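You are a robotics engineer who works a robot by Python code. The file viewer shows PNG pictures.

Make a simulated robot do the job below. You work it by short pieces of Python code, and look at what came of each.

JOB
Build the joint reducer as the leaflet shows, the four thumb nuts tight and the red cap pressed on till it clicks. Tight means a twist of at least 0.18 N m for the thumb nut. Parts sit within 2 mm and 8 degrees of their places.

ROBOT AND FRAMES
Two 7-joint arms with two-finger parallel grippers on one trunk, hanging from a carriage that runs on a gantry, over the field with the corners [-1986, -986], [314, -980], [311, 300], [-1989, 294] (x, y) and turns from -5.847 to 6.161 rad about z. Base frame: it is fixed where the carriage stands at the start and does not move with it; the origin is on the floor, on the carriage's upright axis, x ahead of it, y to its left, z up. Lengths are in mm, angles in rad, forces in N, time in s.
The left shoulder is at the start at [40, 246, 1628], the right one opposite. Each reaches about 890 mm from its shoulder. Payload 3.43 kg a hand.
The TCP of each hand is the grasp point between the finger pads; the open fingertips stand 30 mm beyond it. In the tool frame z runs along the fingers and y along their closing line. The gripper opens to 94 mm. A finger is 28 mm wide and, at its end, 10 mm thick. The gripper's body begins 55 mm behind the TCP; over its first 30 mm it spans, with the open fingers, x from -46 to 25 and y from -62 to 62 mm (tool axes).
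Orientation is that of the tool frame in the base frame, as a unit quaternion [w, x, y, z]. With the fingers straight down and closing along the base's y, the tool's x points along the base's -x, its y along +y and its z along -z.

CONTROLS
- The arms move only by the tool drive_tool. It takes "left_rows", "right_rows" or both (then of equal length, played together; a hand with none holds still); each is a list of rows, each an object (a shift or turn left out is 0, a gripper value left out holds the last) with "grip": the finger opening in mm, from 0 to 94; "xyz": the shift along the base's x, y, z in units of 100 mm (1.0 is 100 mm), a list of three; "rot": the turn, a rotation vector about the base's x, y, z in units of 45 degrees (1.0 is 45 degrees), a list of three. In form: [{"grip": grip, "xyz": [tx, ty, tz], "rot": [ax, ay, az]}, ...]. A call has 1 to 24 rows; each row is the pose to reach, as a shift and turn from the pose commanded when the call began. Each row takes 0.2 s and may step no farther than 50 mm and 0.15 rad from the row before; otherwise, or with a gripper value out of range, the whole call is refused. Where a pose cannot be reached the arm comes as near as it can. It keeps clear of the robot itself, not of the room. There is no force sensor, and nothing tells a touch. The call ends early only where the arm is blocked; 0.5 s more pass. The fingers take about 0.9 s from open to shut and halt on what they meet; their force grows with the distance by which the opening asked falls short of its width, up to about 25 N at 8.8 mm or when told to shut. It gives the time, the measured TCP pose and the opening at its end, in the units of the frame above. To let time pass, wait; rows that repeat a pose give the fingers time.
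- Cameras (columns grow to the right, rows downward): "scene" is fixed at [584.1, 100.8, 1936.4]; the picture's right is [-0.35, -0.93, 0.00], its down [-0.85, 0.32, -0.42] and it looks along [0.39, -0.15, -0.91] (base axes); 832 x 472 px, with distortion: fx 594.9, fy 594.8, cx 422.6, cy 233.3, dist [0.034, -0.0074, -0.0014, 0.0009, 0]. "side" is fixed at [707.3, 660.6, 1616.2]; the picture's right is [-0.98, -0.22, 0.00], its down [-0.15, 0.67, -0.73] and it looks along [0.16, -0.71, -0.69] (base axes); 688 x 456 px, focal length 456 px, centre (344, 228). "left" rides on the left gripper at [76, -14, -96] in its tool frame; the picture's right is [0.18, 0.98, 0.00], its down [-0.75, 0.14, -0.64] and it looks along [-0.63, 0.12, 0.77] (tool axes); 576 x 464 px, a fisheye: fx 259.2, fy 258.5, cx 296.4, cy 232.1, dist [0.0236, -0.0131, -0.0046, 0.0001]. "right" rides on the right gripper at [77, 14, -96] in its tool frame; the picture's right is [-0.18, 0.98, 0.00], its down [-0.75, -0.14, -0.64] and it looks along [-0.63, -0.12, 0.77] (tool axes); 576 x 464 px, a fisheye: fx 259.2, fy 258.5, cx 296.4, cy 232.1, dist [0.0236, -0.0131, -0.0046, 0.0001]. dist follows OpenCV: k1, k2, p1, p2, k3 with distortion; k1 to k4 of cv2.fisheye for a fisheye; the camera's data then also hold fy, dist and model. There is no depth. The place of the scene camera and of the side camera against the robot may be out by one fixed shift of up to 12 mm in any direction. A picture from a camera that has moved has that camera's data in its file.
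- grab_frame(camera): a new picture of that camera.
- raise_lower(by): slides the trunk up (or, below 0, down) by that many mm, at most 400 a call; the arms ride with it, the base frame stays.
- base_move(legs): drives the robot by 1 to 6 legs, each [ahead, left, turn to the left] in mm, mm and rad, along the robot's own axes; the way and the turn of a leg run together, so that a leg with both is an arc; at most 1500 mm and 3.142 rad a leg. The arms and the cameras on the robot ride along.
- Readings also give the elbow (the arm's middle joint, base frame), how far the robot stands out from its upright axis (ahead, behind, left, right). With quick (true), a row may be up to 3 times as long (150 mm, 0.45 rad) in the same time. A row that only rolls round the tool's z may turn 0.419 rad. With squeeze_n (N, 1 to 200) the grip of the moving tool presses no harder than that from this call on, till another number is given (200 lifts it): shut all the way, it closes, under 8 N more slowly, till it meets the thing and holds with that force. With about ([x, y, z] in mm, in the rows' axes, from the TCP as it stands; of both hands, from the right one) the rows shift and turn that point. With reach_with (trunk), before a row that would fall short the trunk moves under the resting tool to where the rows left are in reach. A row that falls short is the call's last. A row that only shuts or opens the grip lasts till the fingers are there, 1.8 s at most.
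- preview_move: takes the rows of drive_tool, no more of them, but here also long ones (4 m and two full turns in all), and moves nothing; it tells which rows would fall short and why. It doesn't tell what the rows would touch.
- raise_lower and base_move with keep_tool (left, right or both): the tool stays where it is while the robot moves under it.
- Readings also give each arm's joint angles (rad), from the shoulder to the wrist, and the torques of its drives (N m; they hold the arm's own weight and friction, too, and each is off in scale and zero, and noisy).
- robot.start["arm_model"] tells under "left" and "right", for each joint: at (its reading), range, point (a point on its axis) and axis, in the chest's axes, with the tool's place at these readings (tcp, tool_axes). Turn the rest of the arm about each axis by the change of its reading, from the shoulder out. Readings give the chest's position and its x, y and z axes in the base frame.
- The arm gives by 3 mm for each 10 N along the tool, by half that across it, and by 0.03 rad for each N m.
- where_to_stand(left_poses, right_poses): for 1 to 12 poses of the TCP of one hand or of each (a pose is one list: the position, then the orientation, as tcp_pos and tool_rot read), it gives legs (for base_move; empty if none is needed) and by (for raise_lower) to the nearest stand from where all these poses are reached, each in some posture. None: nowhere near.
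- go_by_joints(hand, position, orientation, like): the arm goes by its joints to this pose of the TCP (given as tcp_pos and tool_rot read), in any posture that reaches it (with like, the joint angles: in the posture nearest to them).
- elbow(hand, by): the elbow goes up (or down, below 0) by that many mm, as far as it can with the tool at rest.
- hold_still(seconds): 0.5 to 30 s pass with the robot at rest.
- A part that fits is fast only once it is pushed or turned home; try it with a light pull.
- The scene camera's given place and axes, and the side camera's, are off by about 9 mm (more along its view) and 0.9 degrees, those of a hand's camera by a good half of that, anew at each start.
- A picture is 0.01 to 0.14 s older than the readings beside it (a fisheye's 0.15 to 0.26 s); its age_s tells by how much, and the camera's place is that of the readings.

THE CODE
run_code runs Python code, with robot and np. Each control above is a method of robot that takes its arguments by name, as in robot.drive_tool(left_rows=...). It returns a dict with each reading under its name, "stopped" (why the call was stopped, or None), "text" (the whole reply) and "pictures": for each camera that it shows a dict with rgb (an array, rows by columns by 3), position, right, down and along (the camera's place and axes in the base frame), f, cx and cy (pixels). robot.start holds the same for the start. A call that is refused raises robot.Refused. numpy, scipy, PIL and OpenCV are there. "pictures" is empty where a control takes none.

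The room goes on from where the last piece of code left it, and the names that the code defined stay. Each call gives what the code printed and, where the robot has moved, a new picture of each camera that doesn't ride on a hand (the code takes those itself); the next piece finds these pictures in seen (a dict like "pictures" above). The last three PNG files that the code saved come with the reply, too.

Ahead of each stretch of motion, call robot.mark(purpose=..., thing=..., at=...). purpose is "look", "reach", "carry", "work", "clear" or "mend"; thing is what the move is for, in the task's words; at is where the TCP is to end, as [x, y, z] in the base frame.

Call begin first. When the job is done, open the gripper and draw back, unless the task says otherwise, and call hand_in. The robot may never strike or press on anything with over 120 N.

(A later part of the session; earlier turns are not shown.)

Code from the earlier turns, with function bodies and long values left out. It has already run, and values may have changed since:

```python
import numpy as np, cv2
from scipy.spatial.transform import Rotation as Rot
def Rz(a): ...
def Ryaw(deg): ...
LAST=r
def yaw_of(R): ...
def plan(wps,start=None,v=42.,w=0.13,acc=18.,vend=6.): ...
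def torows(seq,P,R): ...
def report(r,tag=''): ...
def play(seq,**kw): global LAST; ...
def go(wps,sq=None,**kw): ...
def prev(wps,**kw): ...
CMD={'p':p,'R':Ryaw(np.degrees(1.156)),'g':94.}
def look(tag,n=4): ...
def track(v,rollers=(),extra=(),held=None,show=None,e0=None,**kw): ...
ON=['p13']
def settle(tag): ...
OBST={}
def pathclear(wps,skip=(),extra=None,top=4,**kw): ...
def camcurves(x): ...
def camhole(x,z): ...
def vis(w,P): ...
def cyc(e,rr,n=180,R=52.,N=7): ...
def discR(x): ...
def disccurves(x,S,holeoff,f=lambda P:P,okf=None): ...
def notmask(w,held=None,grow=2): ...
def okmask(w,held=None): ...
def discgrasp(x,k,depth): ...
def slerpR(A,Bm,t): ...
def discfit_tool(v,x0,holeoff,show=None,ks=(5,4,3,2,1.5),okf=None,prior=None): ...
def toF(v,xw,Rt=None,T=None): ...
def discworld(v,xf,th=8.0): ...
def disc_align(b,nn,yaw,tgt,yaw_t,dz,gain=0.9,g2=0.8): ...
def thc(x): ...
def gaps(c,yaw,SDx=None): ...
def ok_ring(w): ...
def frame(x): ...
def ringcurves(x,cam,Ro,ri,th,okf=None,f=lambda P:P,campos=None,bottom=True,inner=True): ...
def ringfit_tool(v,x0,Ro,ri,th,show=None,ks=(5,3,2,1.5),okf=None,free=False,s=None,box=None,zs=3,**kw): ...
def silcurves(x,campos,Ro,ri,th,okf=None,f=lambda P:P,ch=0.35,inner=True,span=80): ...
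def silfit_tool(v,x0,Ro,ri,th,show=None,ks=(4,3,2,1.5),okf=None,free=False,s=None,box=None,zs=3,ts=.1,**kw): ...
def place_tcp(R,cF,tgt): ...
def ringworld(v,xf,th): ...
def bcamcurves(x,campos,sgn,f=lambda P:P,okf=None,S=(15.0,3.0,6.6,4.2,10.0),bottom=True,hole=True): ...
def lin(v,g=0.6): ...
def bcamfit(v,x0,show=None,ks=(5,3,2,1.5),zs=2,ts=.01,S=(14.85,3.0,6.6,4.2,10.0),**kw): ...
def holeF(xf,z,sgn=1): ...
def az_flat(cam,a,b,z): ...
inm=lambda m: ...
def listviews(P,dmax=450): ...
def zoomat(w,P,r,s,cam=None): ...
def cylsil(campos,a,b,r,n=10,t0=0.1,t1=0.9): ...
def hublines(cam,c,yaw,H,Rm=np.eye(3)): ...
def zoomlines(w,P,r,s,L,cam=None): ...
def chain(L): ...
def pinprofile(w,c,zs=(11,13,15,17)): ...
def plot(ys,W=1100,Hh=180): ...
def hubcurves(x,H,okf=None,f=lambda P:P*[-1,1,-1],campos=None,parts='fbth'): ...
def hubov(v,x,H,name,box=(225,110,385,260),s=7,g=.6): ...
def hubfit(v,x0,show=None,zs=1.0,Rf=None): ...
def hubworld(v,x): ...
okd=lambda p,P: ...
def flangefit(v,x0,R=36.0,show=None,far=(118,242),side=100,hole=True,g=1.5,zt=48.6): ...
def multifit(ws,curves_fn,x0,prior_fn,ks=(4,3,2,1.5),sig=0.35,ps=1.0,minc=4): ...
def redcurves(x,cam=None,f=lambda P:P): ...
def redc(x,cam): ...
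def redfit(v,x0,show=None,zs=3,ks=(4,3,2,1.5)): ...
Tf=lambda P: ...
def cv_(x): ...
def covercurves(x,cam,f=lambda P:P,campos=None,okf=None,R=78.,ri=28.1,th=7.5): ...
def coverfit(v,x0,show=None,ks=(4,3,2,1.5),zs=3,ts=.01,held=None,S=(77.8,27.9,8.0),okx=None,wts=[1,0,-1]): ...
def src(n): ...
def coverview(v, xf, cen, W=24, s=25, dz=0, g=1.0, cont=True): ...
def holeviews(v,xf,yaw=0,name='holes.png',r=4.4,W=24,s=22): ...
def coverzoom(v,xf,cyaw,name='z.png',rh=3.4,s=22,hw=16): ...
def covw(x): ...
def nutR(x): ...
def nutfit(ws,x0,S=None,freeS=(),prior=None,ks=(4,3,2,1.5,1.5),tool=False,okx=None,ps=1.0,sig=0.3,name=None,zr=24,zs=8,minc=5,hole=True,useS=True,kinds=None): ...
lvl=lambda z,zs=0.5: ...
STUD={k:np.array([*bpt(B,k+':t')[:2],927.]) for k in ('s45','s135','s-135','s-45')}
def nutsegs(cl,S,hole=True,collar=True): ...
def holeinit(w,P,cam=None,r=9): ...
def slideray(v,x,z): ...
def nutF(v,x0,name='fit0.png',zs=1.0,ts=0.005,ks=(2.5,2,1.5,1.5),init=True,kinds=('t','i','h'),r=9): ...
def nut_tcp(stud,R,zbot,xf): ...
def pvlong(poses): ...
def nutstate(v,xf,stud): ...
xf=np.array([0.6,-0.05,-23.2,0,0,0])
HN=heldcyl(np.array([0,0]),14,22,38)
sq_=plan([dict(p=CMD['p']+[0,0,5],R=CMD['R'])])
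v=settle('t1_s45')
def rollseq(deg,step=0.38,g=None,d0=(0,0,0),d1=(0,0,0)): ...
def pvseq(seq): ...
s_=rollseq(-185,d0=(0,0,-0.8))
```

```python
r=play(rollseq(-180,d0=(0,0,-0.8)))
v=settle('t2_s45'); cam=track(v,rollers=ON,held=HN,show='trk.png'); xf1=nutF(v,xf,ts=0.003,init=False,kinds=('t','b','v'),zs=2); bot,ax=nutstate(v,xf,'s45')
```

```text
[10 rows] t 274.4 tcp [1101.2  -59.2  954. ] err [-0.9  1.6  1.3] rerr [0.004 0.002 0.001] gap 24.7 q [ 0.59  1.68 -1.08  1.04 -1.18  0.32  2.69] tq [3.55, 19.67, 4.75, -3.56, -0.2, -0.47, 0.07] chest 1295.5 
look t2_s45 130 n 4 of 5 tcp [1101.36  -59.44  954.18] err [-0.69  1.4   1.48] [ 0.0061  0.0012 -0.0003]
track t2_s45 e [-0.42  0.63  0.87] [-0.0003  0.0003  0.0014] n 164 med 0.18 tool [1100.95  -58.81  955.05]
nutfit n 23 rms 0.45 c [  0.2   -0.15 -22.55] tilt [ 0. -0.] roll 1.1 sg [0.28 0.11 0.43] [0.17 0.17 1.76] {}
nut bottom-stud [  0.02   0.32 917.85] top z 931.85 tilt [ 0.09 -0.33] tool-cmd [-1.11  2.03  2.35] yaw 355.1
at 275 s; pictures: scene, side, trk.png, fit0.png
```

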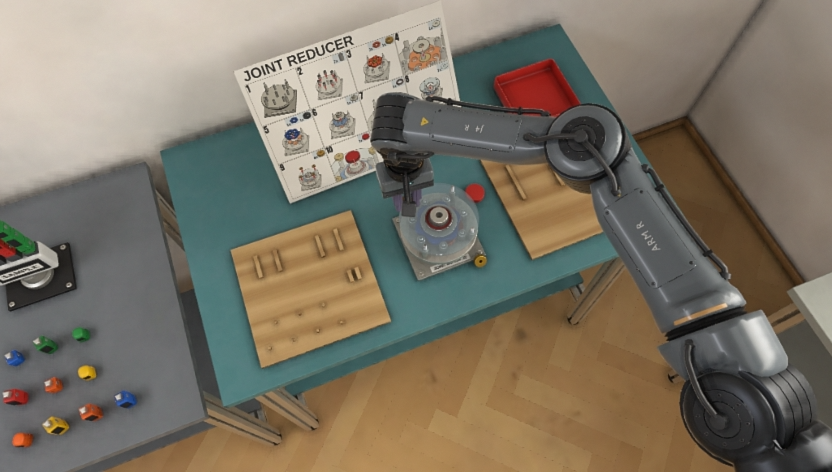

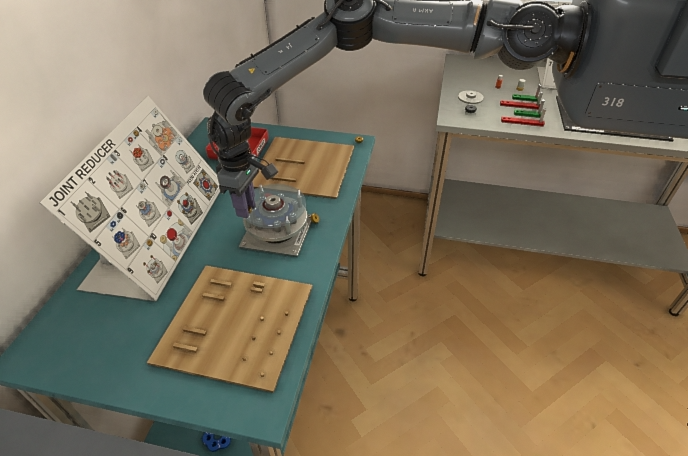

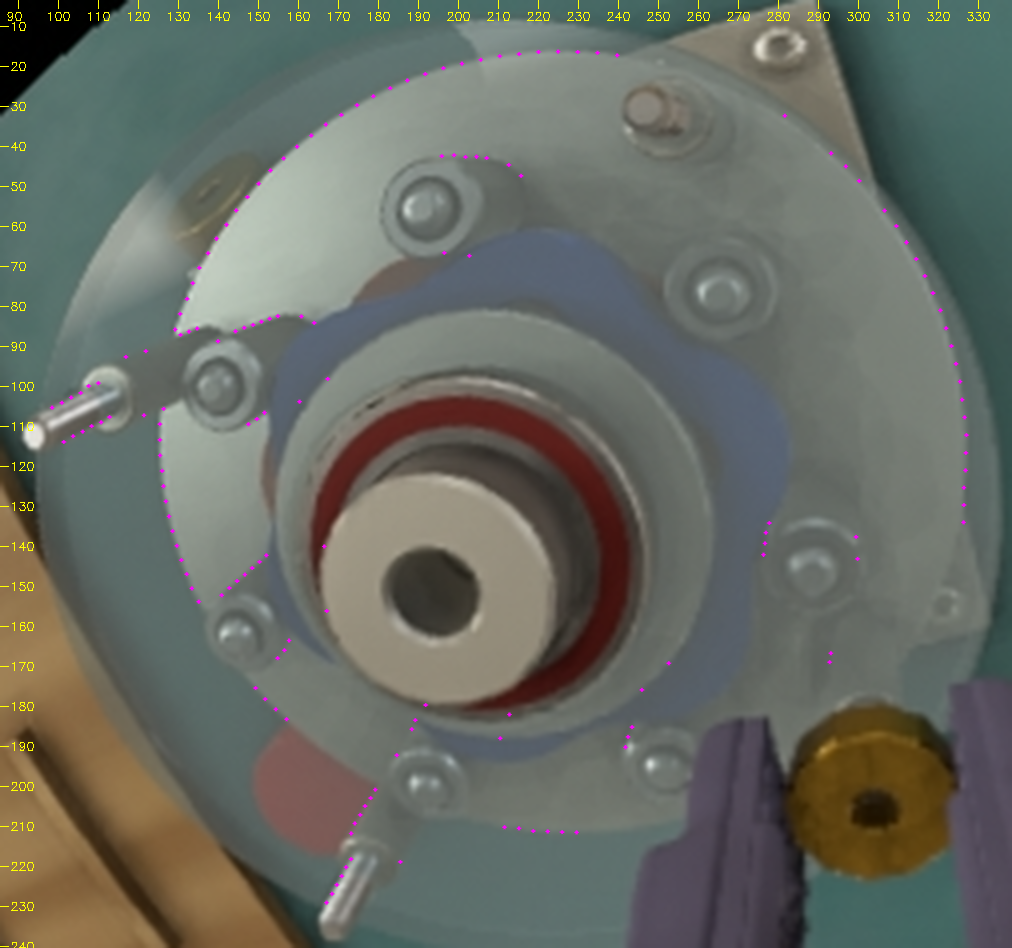

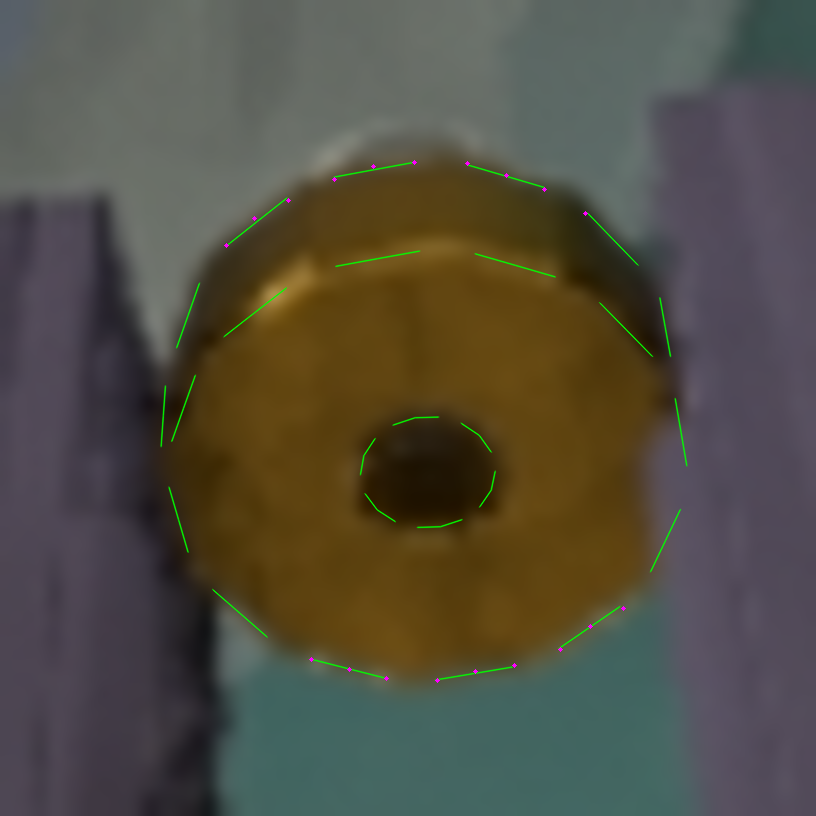

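```python
s_=rollseq(360,g=34); pvseq(s_)
s_=rollseq(350,g=34); pvseq(s_)
```

```text
18 right hand would fall short: row 10, 11, 12, 13, 14, 15, 16 (row 10: joint 3, 5, 7 at its end (1 is at the shoulder); short by 2.0 mm and 2.217 rad; another posture of the arm reaches the last pose; with reach_with the robot looks for a place from which the rows are in reach)
18 right hand would fall short: row 10, 11, 12, 13, 14, 15, 16 (row 10: joint 3, 5, 7 at its end (1 is at the shoulder); short by 1.0 mm and 2.321 rad; another posture of the arm reaches the last pose; with reach_with the robot looks for a place from which the rows are in reach)
at 275 s; pictures: scene, side
```

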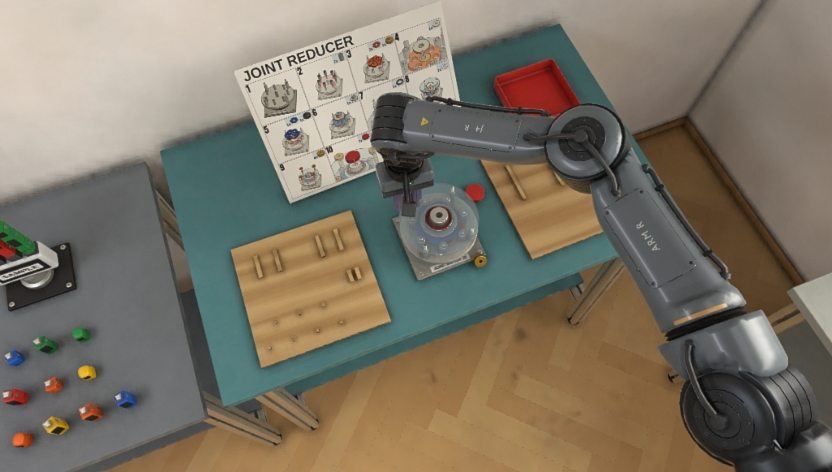

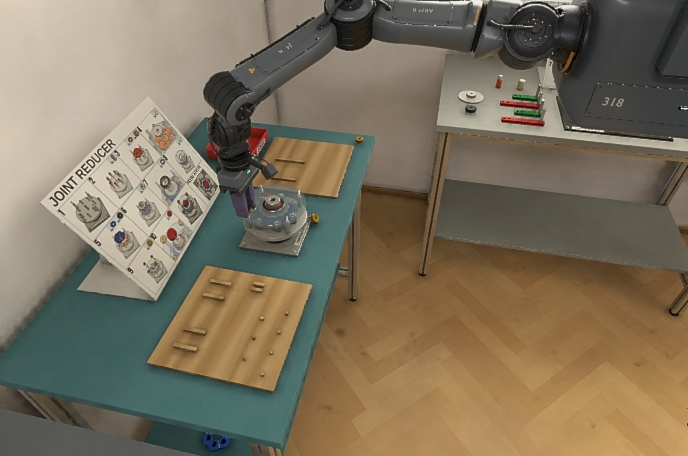

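```python
def rollrows(deg,step=0.40,g=None,d0=(0,0,0),d1=(0,0,0),pre=None,post=None):
    a=np.radians(deg); s=np.sign(a); rem=abs(a)-0.28; n=max(1,int(np.ceil(rem/step)))
    cs=np.cumsum([0.14]+[rem/n]*n+[0.14])*s; d0=np.array(d0,float); d1=np.array(d1,float)
    g=CMD['g'] if g is None else g
    rows=[dict(grip=float(g),xyz=[float(t) for t in d0/100],rot=[0.,0.,float(c/(np.pi/4))]) for c in cs]
    rows[-1]['xyz']=[float(t) for t in (d0+d1)/100]
    if pre is not None: rows=[dict(grip=float(pre),xyz=[0.,0.,0.],rot=[0.,0.,0.])]+rows
    if post is not None: rows=rows+[dict(rows[-1],grip=float(post))]
    return rows
def pvr(rows):
    r=robot.preview_move(right_rows=rows); print(len(rows),r['text'][:500]); return 'every row is in reach' in r['text']
def dorows(rows,**kw):
    r=robot.drive_tool(right_rows=rows,**kw)
    L=rows[-1]; CMD['p']=CMD['p']+np.array(L['xyz'])*100; CMD['R']=Rot.from_rotvec(np.array(L['rot'])*np.pi/4).as_matrix()@CMD['R']; CMD['g']=L['grip']
    report(r,'[%d rows]'%len(rows))
    if r['stopped']: print('STOPPED',r['stopped'],r['text'][:600])
    return r
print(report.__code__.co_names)
for a in (360,345,330): pvr(rollrows(a,g=34,pre=34))
```

```text
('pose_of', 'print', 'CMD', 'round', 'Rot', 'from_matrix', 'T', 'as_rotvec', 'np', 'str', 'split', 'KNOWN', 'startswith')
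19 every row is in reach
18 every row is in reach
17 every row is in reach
at 275 s; pictures: scene, side
```

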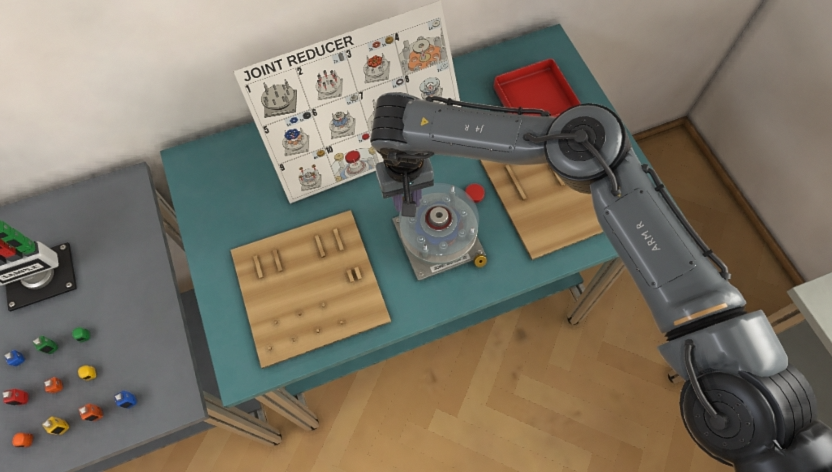

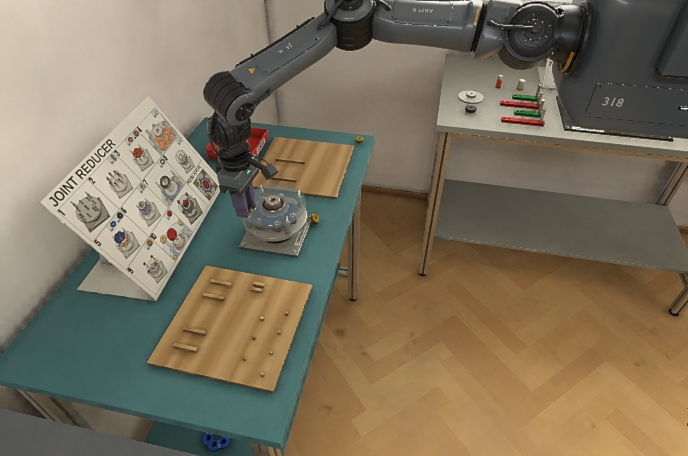

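```python
def dorows(rows,**kw):
    global LAST
    r=robot.drive_tool(right_rows=rows,**kw); LAST=r
    L=rows[-1]; CMD['p']=CMD['p']+np.array(L['xyz'])*100; CMD['R']=Rot.from_rotvec(np.array(L['rot'])*np.pi/4).as_matrix()@CMD['R']; CMD['g']=L['grip']
    report(r,'[%d rows]'%len(rows))
    if r['stopped']: print('STOPPED',r['stopped'],r['text'][:600])
    return r
r=dorows(rollrows(360,g=36,pre=36))
v=settle('back1_s45'); cam=track(v,rollers=ON,held=HN); xf1=nutF(v,xf+[0,0,1,0,0,0],ts=0.003,init=True,kinds=('t','b','v'),zs=2); bot,ax=nutstate(v,xf1,'s45')
```

```text
[19 rows] t 279.6 tcp [1100.   -60.6  953.1] err [-2.1  0.2  0.4] rerr [0.    0.    0.007] gap 35.5 q [-0.56  2.04 -0.82  1.27 -0.16  0.69 -2.84] tq [7.65, 20.25, 0.25, -6.0, 0.19, 0.09, 0.13] chest 1297.7 
look back1_s45 131 n 4 of 5 tcp [1101.28  -60.74  952.39] err [-0.78  0.11 -0.31] [-0.0004 -0.0024  0.0027]
track back1_s45 e [0.02 1.23 0.83] [-0.0005  0.001   0.0015] n 169 med 0.19 tool [1101.3   -59.51  953.22]
nutfit n 46 rms 0.89 c [ -0.18   0.87 -21.11] tilt [ 0.03 -0.01] roll 2.6 sg [0.21 0.05 0.31] [0.17 0.17 1.2 ] {}
nut bottom-stud [ -0.23   0.36 918.11] top z 932.11 tilt [-0.09  0.02] tool-cmd [-0.76  1.34  0.52] yaw 355.2
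at 280 s; pictures: scene, side, fit0.png
```

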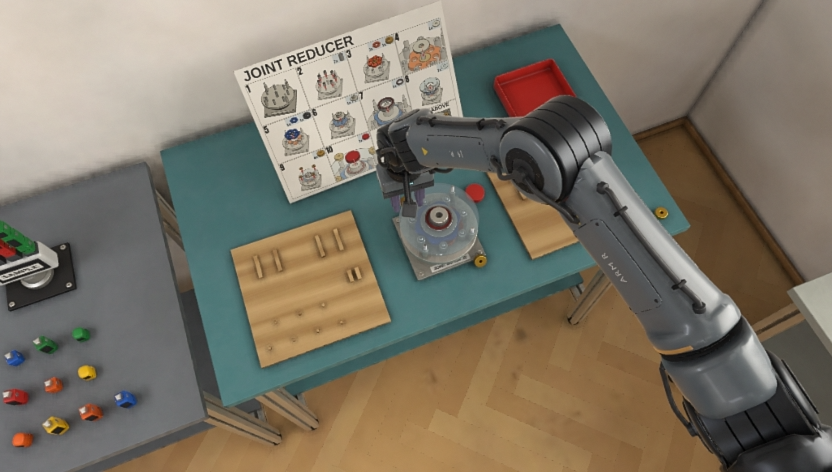

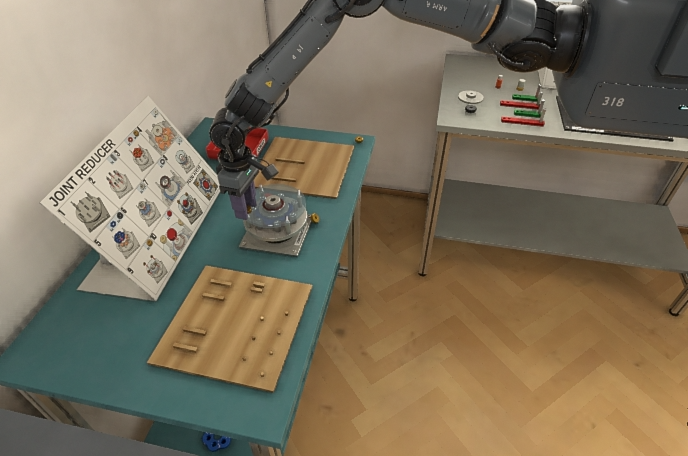

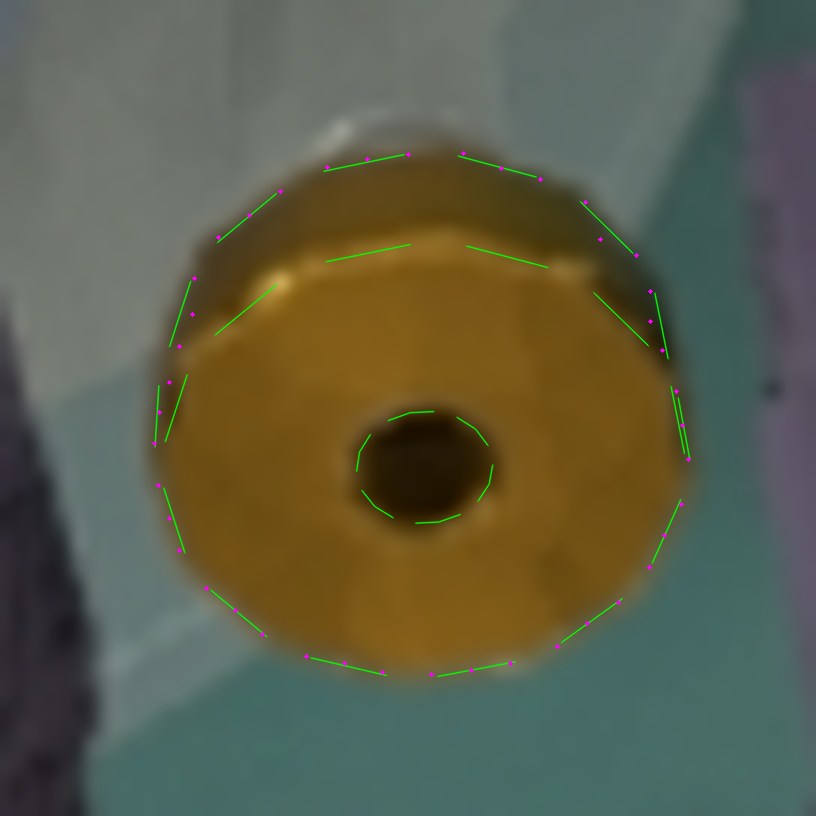

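```python
xf=np.array([0.1,0,-21.2,0,0,0])
r=dorows(rollrows(-360,g=0,pre=0,d0=(0,0.3,-0.7),d1=(0,0,-0.5)))
v=settle('t3_s45'); cam=track(v,rollers=ON,held=HN); xf1=nutF(v,xf,ts=0.003,init=False,kinds=('t','b','v'),zs=2); bot,ax=nutstate(v,xf,'s45')
```

```text
[19 rows] t 285.5 tcp [1101.4  -60.   950.2] err [-0.7  0.5 -1.3] rerr [ 0.002 -0.002 -0.003] gap 24.6 q [ 0.55  1.68 -1.05  1.06 -1.16  0.32  2.71] tq [5.11, 21.26, 4.97, -2.15, -0.47, 0.13, 0.09] chest 1296.2 
look t3_s45 132 n 4 of 5 tcp [1100.78  -59.85  951.  ] err [-1.27  0.7  -0.5 ] [ 0.0012 -0.0044 -0.0061]
track t3_s45 e [0.49 1.29 1.06] [-0.0003 -0.0004  0.0009] n 165 med 0.18 tool [1101.27  -58.56  952.06]
nutfit n 22 rms 0.39 c [ -0.26  -0.07 -21.1 ] tilt [-0.01  0.  ] roll -0.2 sg [0.28 0.13 0.43] [0.17 0.17 1.82] {}
nut bottom-stud [  0.07   0.48 916.86] top z 930.86 tilt [-0.27 -0.05] tool-cmd [-0.79  1.99  0.56] yaw 354.7
at 286 s; pictures: scene, side, fit0.png
```

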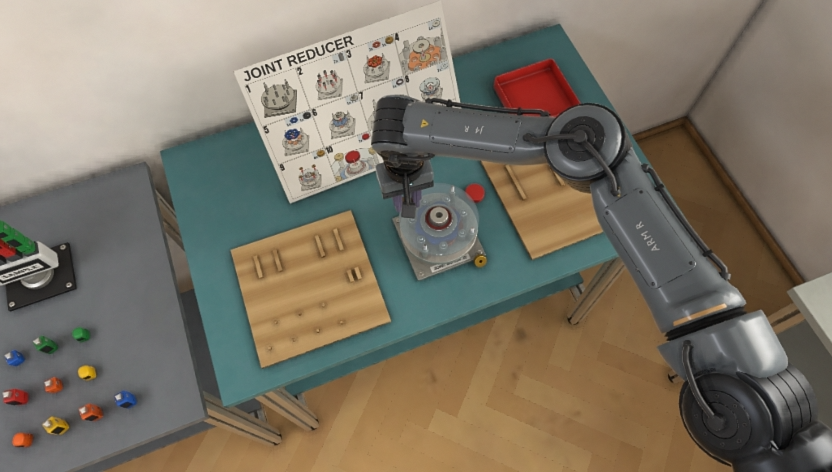

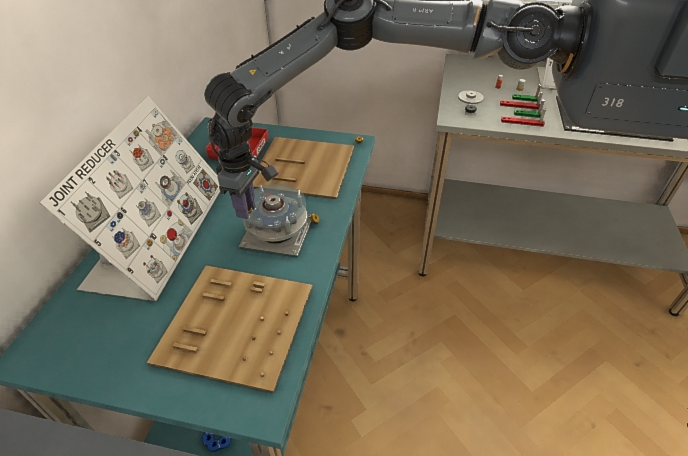

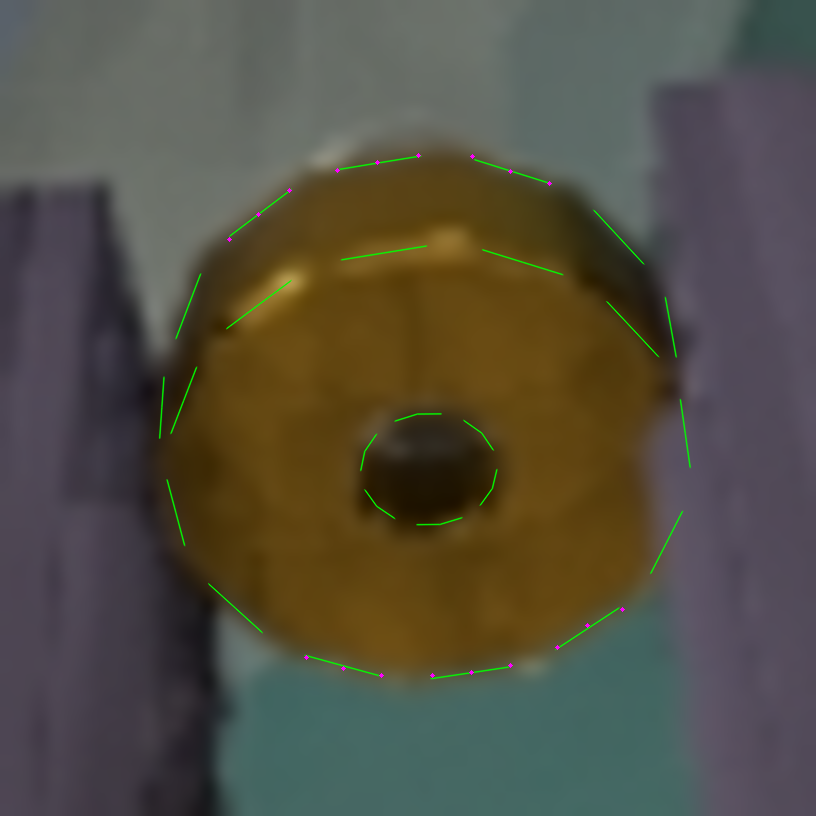

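```python
def tq7(n=1):
    return LAST['right_joint torques'][6]
rows=rollrows(360,g=36,pre=36,post=0); pvr(rows)
r=dorows(rows)
r=dorows(rollrows(-360,g=0,d0=(0,0,-0.6),d1=(0,0,-0.5)))
v=settle('t4_s45'); cam=track(v,rollers=ON,held=HN); xf1=nutF(v,xf,ts=0.003,init=False,kinds=('t','b','v'),zs=2); bot,ax=nutstate(v,xf,'s45'); print(tq7())
```

```text
20 every row is in reach
[20 rows] t 292.0 tcp [1100.9  -60.   950. ] err [-1.2  0.5 -1.5] rerr [ 0.002 -0.     0.003] gap 24.6 q [-0.59  2.05 -0.82  1.27 -0.11  0.69 -2.8 ] tq [6.79, 18.62, -1.37, -6.82, -0.23, 0.03, 0.02] chest 1295.1 
[18 rows] t 296.0 tcp [1101.2  -59.   950.9] err [-0.9  1.5  0.5] rerr [-0.002  0.    -0.001] gap 24.6 q [ 0.54  1.67 -1.04  1.04 -1.17  0.32  2.7 ] tq [5.25, 21.11, 5.31, -2.31, 0.18, 0.08, 0.07] chest 1295.1 
look t4_s45 133 n 4 of 5 tcp [1100.88  -59.02  950.2 ] err [-1.17  1.53 -0.2 ] [-0.0013 -0.0009  0.0002]
track t4_s45 e [-0.18  0.57  0.9 ] [-0.0004 -0.0002  0.0003] n 171 med 0.21 tool [1100.71  -58.45  951.1 ]
nutfit n 22 rms 0.33 c [  0.22  -0.   -20.68] tilt [-0.  0.] roll 1.3 sg [0.27 0.13 0.42] [0.17 0.17 1.78] {}
nut bottom-stud [ -0.62   0.5  915.9 ] top z 929.9 tilt [-0.06  0.1 ] tool-cmd [-1.35  2.1   0.7 ] yaw 355.0
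0.04
at 296 s; pictures: scene, side, fit0.png
```

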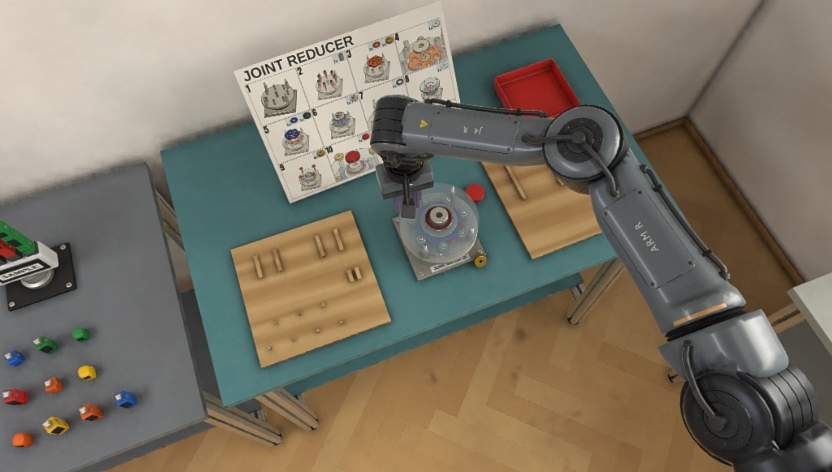

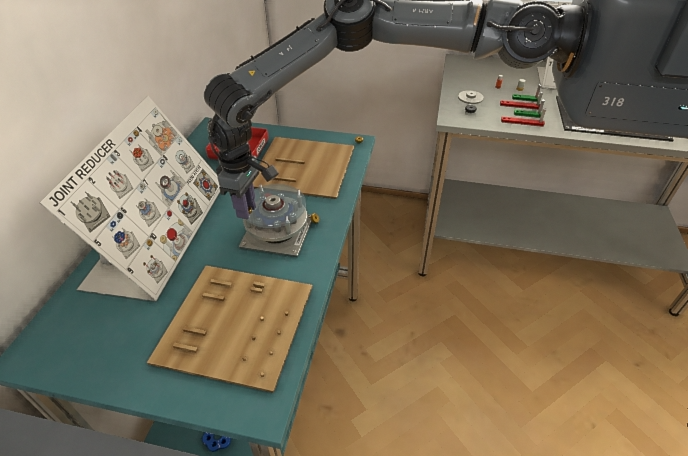

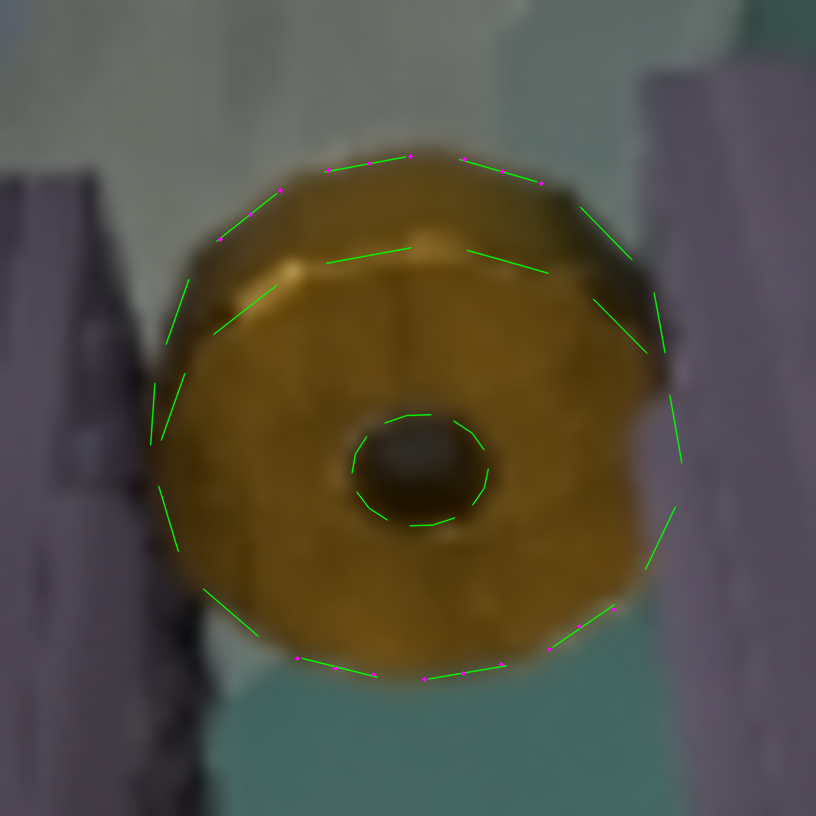

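```python
rows=rollrows(360,g=36,pre=36,post=0,d1=(0,0,1.3)); r=dorows(rows)
total=1050
for k in range(2):
    r=dorows(rollrows(-180,g=0,d0=(0,0,-0.5))); total+=180
    if abs(tq7()-0.08)>0.17: break
print('total',total)
v=settle('t5_s45'); cam=track(v,rollers=ON,held=HN); xf=nutF(v,xf+[0,0,-1,0,0,0],ts=0.003,init=False,kinds=('t','b','v'),zs=2); bot,ax=nutstate(v,xf,'s45'); print(tq7())
```

```text
[20 rows] t 302.4 tcp [1100.1  -59.1  951.4] err [-2.   1.4 -0.3] rerr [ 0.004 -0.004  0.001] gap 24.6 q [-0.6   2.06 -0.83  1.28 -0.1   0.69 -2.79] tq [6.36, 18.5, -0.83, -5.63, -0.11, 0.34, 0.1] chest 1294.9 
[10 rows] t 304.8 tcp [1100.2  -59.   950.9] err [-1.9  1.5 -0.3] rerr [-0.002  0.     0.001] gap 24.6 q [ 0.08  1.74 -0.76  1.1  -1.02  0.44 -0.32] tq [5.27, 23.67, 4.74, -5.22, 0.13, -0.5, 0.15] chest 1295.0 
[10 rows] t 307.2 tcp [1101.6  -59.7  950.1] err [-0.5  0.8 -0.6] rerr [0.006 0.004 0.003] gap 24.6 q [ 0.55  1.68 -1.06  1.05 -1.16  0.33  2.7 ] tq [4.33, 21.79, 4.84, -3.25, -0.37, -0.39, 0.15] chest 1295.0 
total 1410
look t5_s45 134 n 4 of 5 tcp [1100.7   -59.13  950.25] err [-1.35  1.42 -0.45] [ 0.004  -0.0031 -0.0041]
track t5_s45 e [-0.08  0.48  1.01] [-0.0003 -0.0001  0.0005] n 173 med 0.18 tool [1100.62  -58.65  951.26]
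nutfit n 22 rms 0.38 c [  0.37  -0.07 -21.95] tilt [-0.  0.] roll 1.4 sg [0.28 0.12 0.43] [0.17 0.17 1.79] {}
nut bottom-stud [ -0.37   0.4  915.32] top z 929.32 tilt [-0.18 -0.21] tool-cmd [-1.43  1.9   0.56] yaw 354.8
0.16
at 308 s; pictures: scene, side, fit0.png
```

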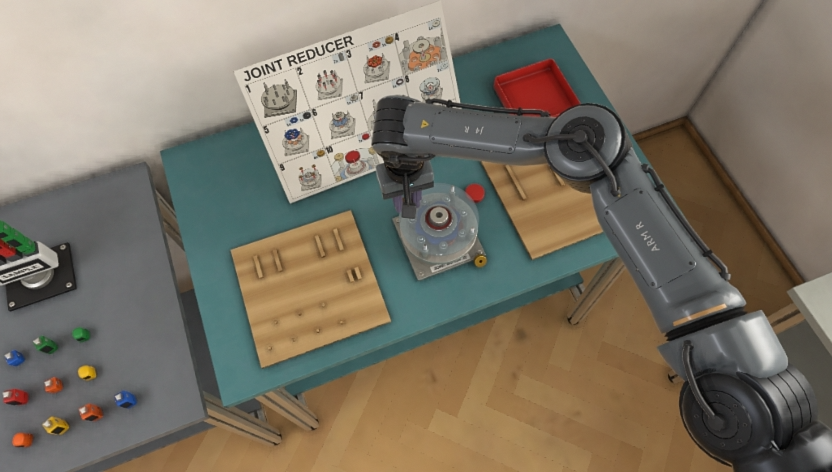

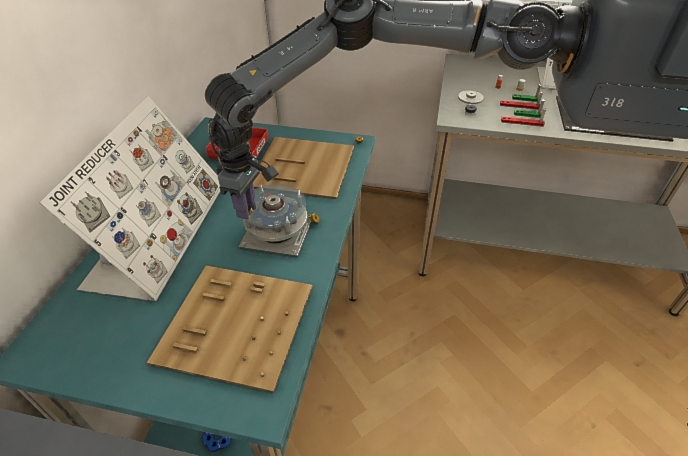

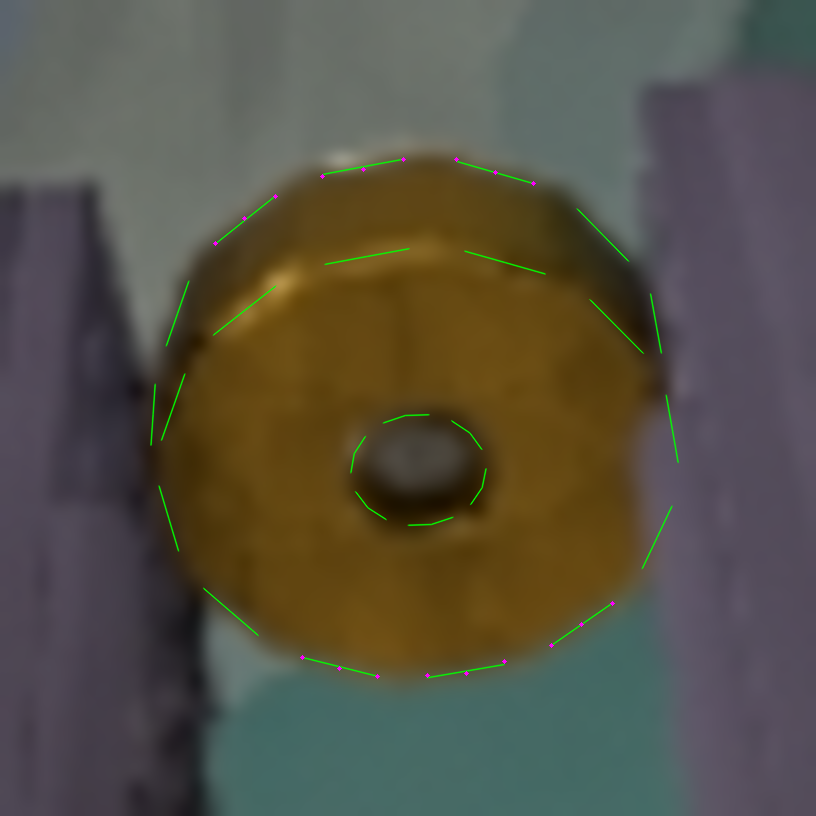

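```python
rows=rollrows(360,g=36,pre=36,post=0,d1=(0.3,0,0.3)); r=dorows(rows)
for k in range(3):
    r=dorows(rollrows(-120,g=0,d0=(0,0,-0.33))); total+=120
    if abs(tq7()-0.1)>0.17: break
print('total',total)
v=settle('t6_s45'); cam=track(v,rollers=ON,held=HN); xf=nutF(v,xf,ts=0.003,init=False,kinds=('t','b','v'),zs=2); bot,ax=nutstate(v,xf,'s45'); print(tq7(),LAST['right_finger_gap'])
```

```text
[20 rows] t 313.4 tcp [1102.   -59.7  950. ] err [-0.4  0.8 -1. ] rerr [ 0.002 -0.002  0.005] gap 24.6 q [-0.61  2.06 -0.83  1.27 -0.08  0.69 -2.78] tq [6.92, 19.14, -1.28, -5.2, -0.11, 0.25, 0.05] chest 1292.5 
[7 rows] t 315.2 tcp [1100.2  -58.7  950.6] err [-2.2  1.8 -0.1] rerr [0.002 0.001 0.005] gap 25.3 q [-0.17  1.85 -0.73  1.18 -0.77  0.56 -1.18] tq [5.37, 24.18, 4.2, -6.28, 0.12, -0.39, 0.26] chest 1292.5 
[7 rows] t 316.9 tcp [1100.7  -60.7  950.3] err [-1.7 -0.2 -0. ] rerr [-0.001 -0.002  0.003] gap 25.2 q [ 0.28  1.71 -0.87  1.08 -1.1   0.38  0.66] tq [4.73, 22.99, 5.85, -3.37, -0.03, -0.07, 0.28] chest 1292.4 
total 1650
look t6_s45 135 n 4 of 5 tcp [1101.69  -60.93  950.31] err [-0.66 -0.39 -0.03] [ 0.0005 -0.0016  0.0021]
track t6_s45 e [0.5  0.25 0.81] [-0.0011  0.0006  0.0002] n 190 med 0.25 tool [1102.2   -60.68  951.12]
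nutfit n 25 rms 0.45 c [  2.29  -0.24 -22.43] tilt [-0.02 -0.01] roll 6.0 sg [0.28 0.1  0.42] [0.17 0.17 1.7 ] {}
nut bottom-stud [  0.01   0.49 914.68] top z 928.68 tilt [-0.06  0.02] tool-cmd [-0.16 -0.14  0.78] yaw 115.1
0.16 25.0
at 317 s; pictures: scene, side, fit0.png
```

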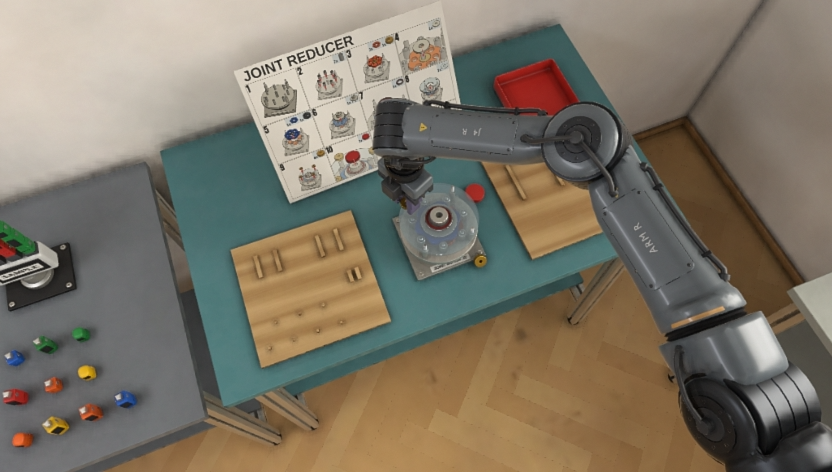

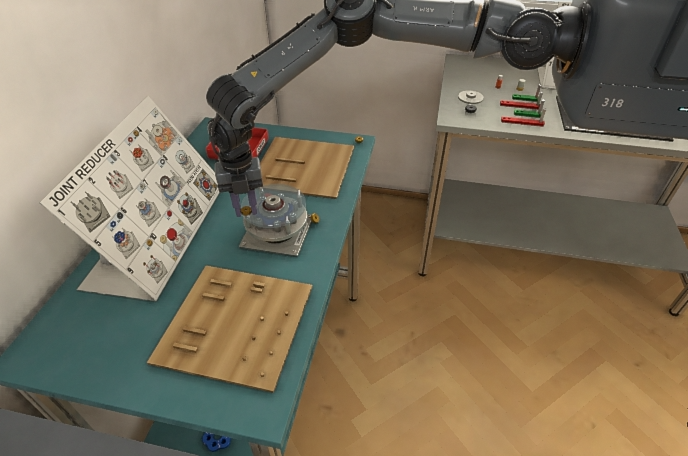

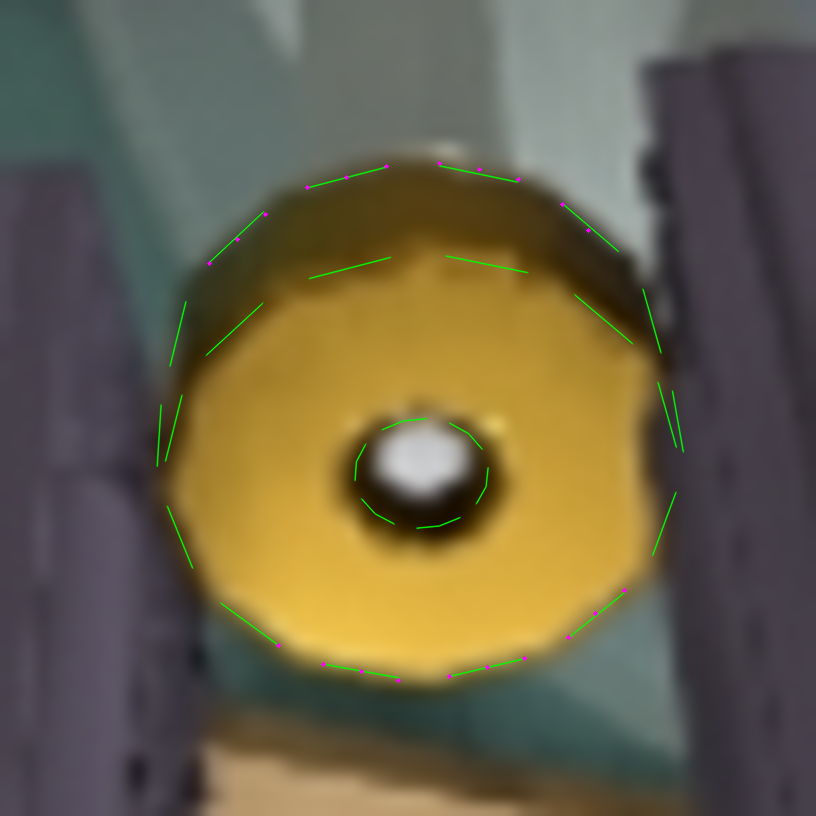

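```python
def worldroll(v,xf): return (yaw_of(v['TR'])+np.degrees(xf[5]))%30
print('roll before',worldroll(v,xf))
r=dorows(rollrows(-57,g=0,pre=0,step=0.2),squeeze_n=200)
print([robot.grab_frame(camera='right').get('right_joint torques',[None]*7)[6] for i in range(3)])
v=settle('t7_s45'); cam=track(v,rollers=ON,held=HN); xf=nutF(v,xf*[1,1,1,1,1,0.5],ts=0.003,init=False,kinds=('t','b','v'),zs=2); bot,ax=nutstate(v,xf,'s45'); print(tq7(),LAST['right_finger_gap'],worldroll(v,xf))
```

```text
roll before 1.1575639541966751
[7 rows] t 319.1 tcp [1098.7  -60.6  949.1] err [-3.7 -0.1 -1.2] rerr [0.003 0.002 0.007] gap 24.6 q [ 0.43  1.7  -0.97  1.07 -1.13  0.35  1.63] tq [4.9, 23.35, 5.07, -3.97, 0.36, -0.53, 0.27] chest 1292.5 
[None, None, None]
look t7_s45 136 n 4 of 5 tcp [1098.76  -59.82  950.29] err [-3.59  0.72 -0.05] [0.0038 0.0005 0.0027]
track t7_s45 e [ 1.34 -0.96  0.83] [ 0.0005 -0.001  -0.0008] n 158 med 0.18 tool [1100.1   -60.78  951.12]
nutfit n 23 rms 0.27 c [  2.14  -0.01 -21.89] tilt [-0.02 -0.01] roll 0.9 sg [0.27 0.11 0.42] [0.17 0.17 1.73] {}
nut bottom-stud [ -0.19   0.2  915.24] top z 929.24 tilt [-0.06 -0.24] tool-cmd [-2.25 -0.24  0.78] yaw 58.1
0.21 24.5 29.020692388278007
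at 320 s; pictures: scene, side, fit0.png
```

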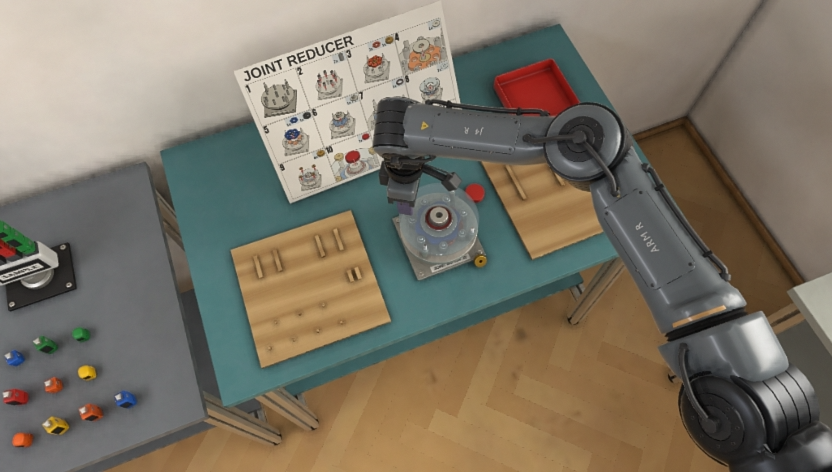

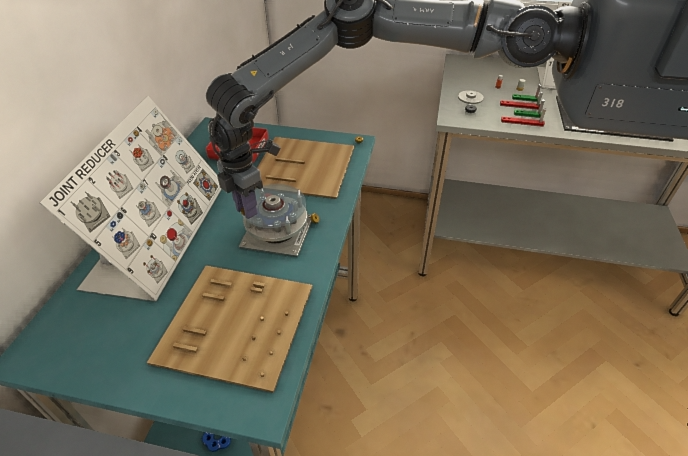

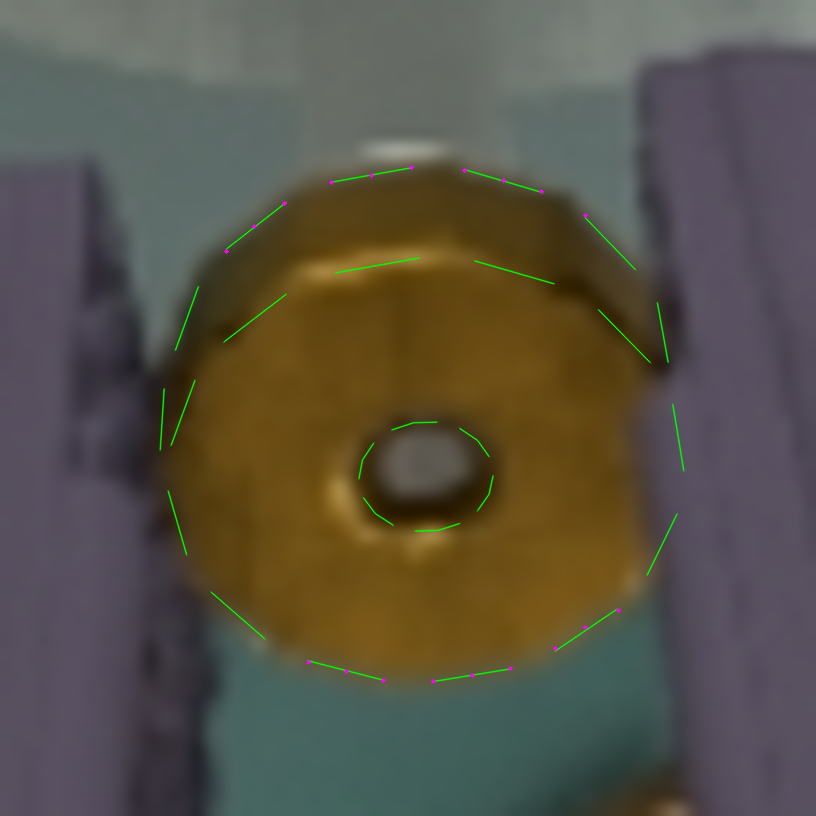

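```python
r=dorows([dict(grip=0.,xyz=[0.,0.,0.],rot=[0.,0.,-4/45])])
print(r['right_joint torques'][6],r['right_finger_gap'])
v=look('t8_s45'); cam=track(v,rollers=ON,held=HN); xf=nutF(v,xf,ts=0.003,init=False,kinds=('t','b','v'),zs=2); print(worldroll(v,xf))
```

```text
[1 rows] t 320.1 tcp [1098.9  -60.1  949. ] err [-3.5  0.4 -1.3] rerr [0.004 0.005 0.009] gap 24.5 q [ 0.43  1.69 -0.97  1.06 -1.14  0.35  1.68] tq [5.1, 22.41, 5.7, -4.23, 0.37, -0.56, 0.35] chest 1292.5 
0.35 24.5
look t8_s45 137 n 4 of 5 tcp [1099.03  -59.27  951.07] err [-3.32  1.28  0.73] [0.005  0.0036 0.0084]
track t8_s45 e [ 1.48 -1.31  0.07] [-0.0003 -0.0015  0.0102] n 167 med 0.21 tool [1100.52  -60.58  951.14]
nutfit n 23 rms 0.36 c [  1.48  -0.23 -21.62] tilt [-0.02 -0.02] roll 4.8 sg [0.28 0.11 0.42] [0.17 0.17 1.73] {}
29.911403723014374
at 320 s; pictures: scene, side, fit0.png
```

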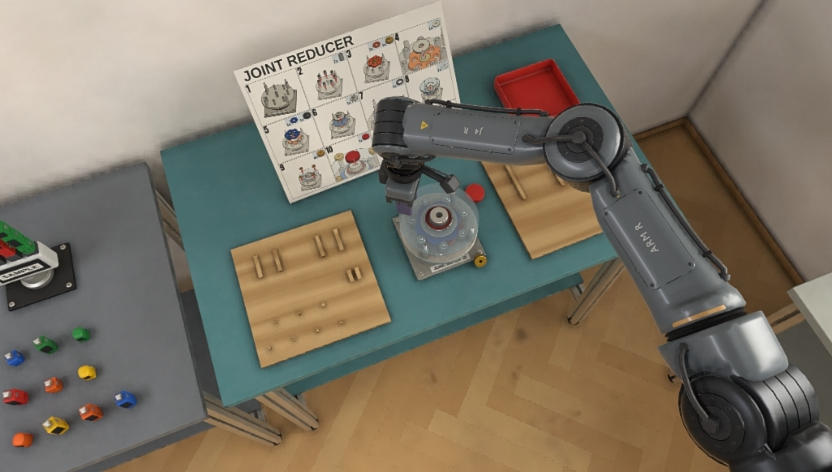

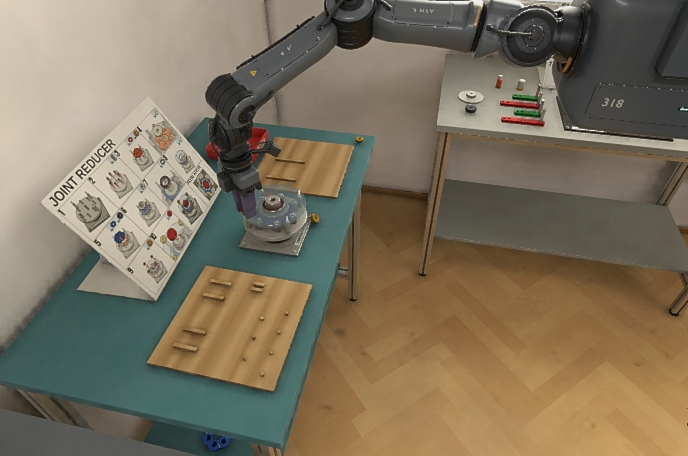

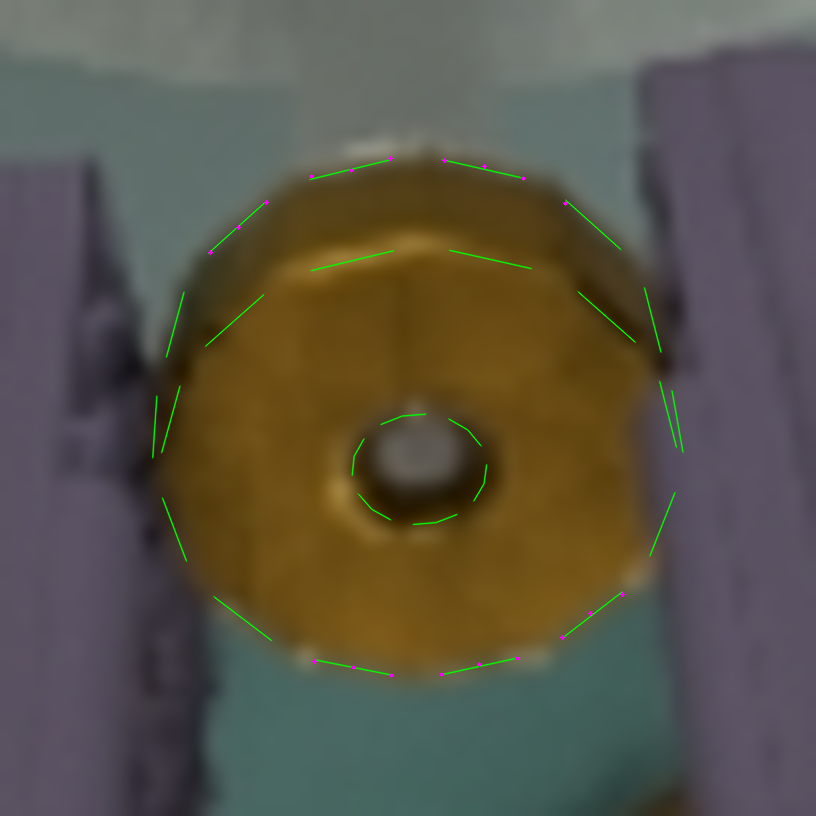

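```python
OBST['nut45']=('cyl',STUD['s45'][0],STUD['s45'][1],13,914,929)
CMD['R']=Ryaw(yaw_of(CMD['R']))
p0=CMD['p'].copy(); y0=yaw_of(CMD['R']); print(y0)
hov=np.array([929.,-560.,833+32+20])
wps=[dict(p=p0+[0,0,30],R=Ryaw(y0+8),g=42,r=15,v=20),dict(p=[1010,-310,985],R=Ryaw(130),g=42,r=60),dict(p=hov+[4,14,28],R=Ryaw(205),g=42,r=20),dict(p=hov,R=Ryaw(212),g=42,v=18)]
prev(wps,w=0.148); print(pathclear(wps,skip=('nut45',),start=(p0,CMD['R'],40)))
```

```text
54.00000000000022
22 rows: every row is in reach
[(17.1, 0, 'finger', 's45stud'), (17.6, 0, 'finger', 'cover'), (23.2, 3, 'finger', 'boss'), (24.8, 5, 'finger', 's-45stud')]
at 320 s; pictures: scene, side
```

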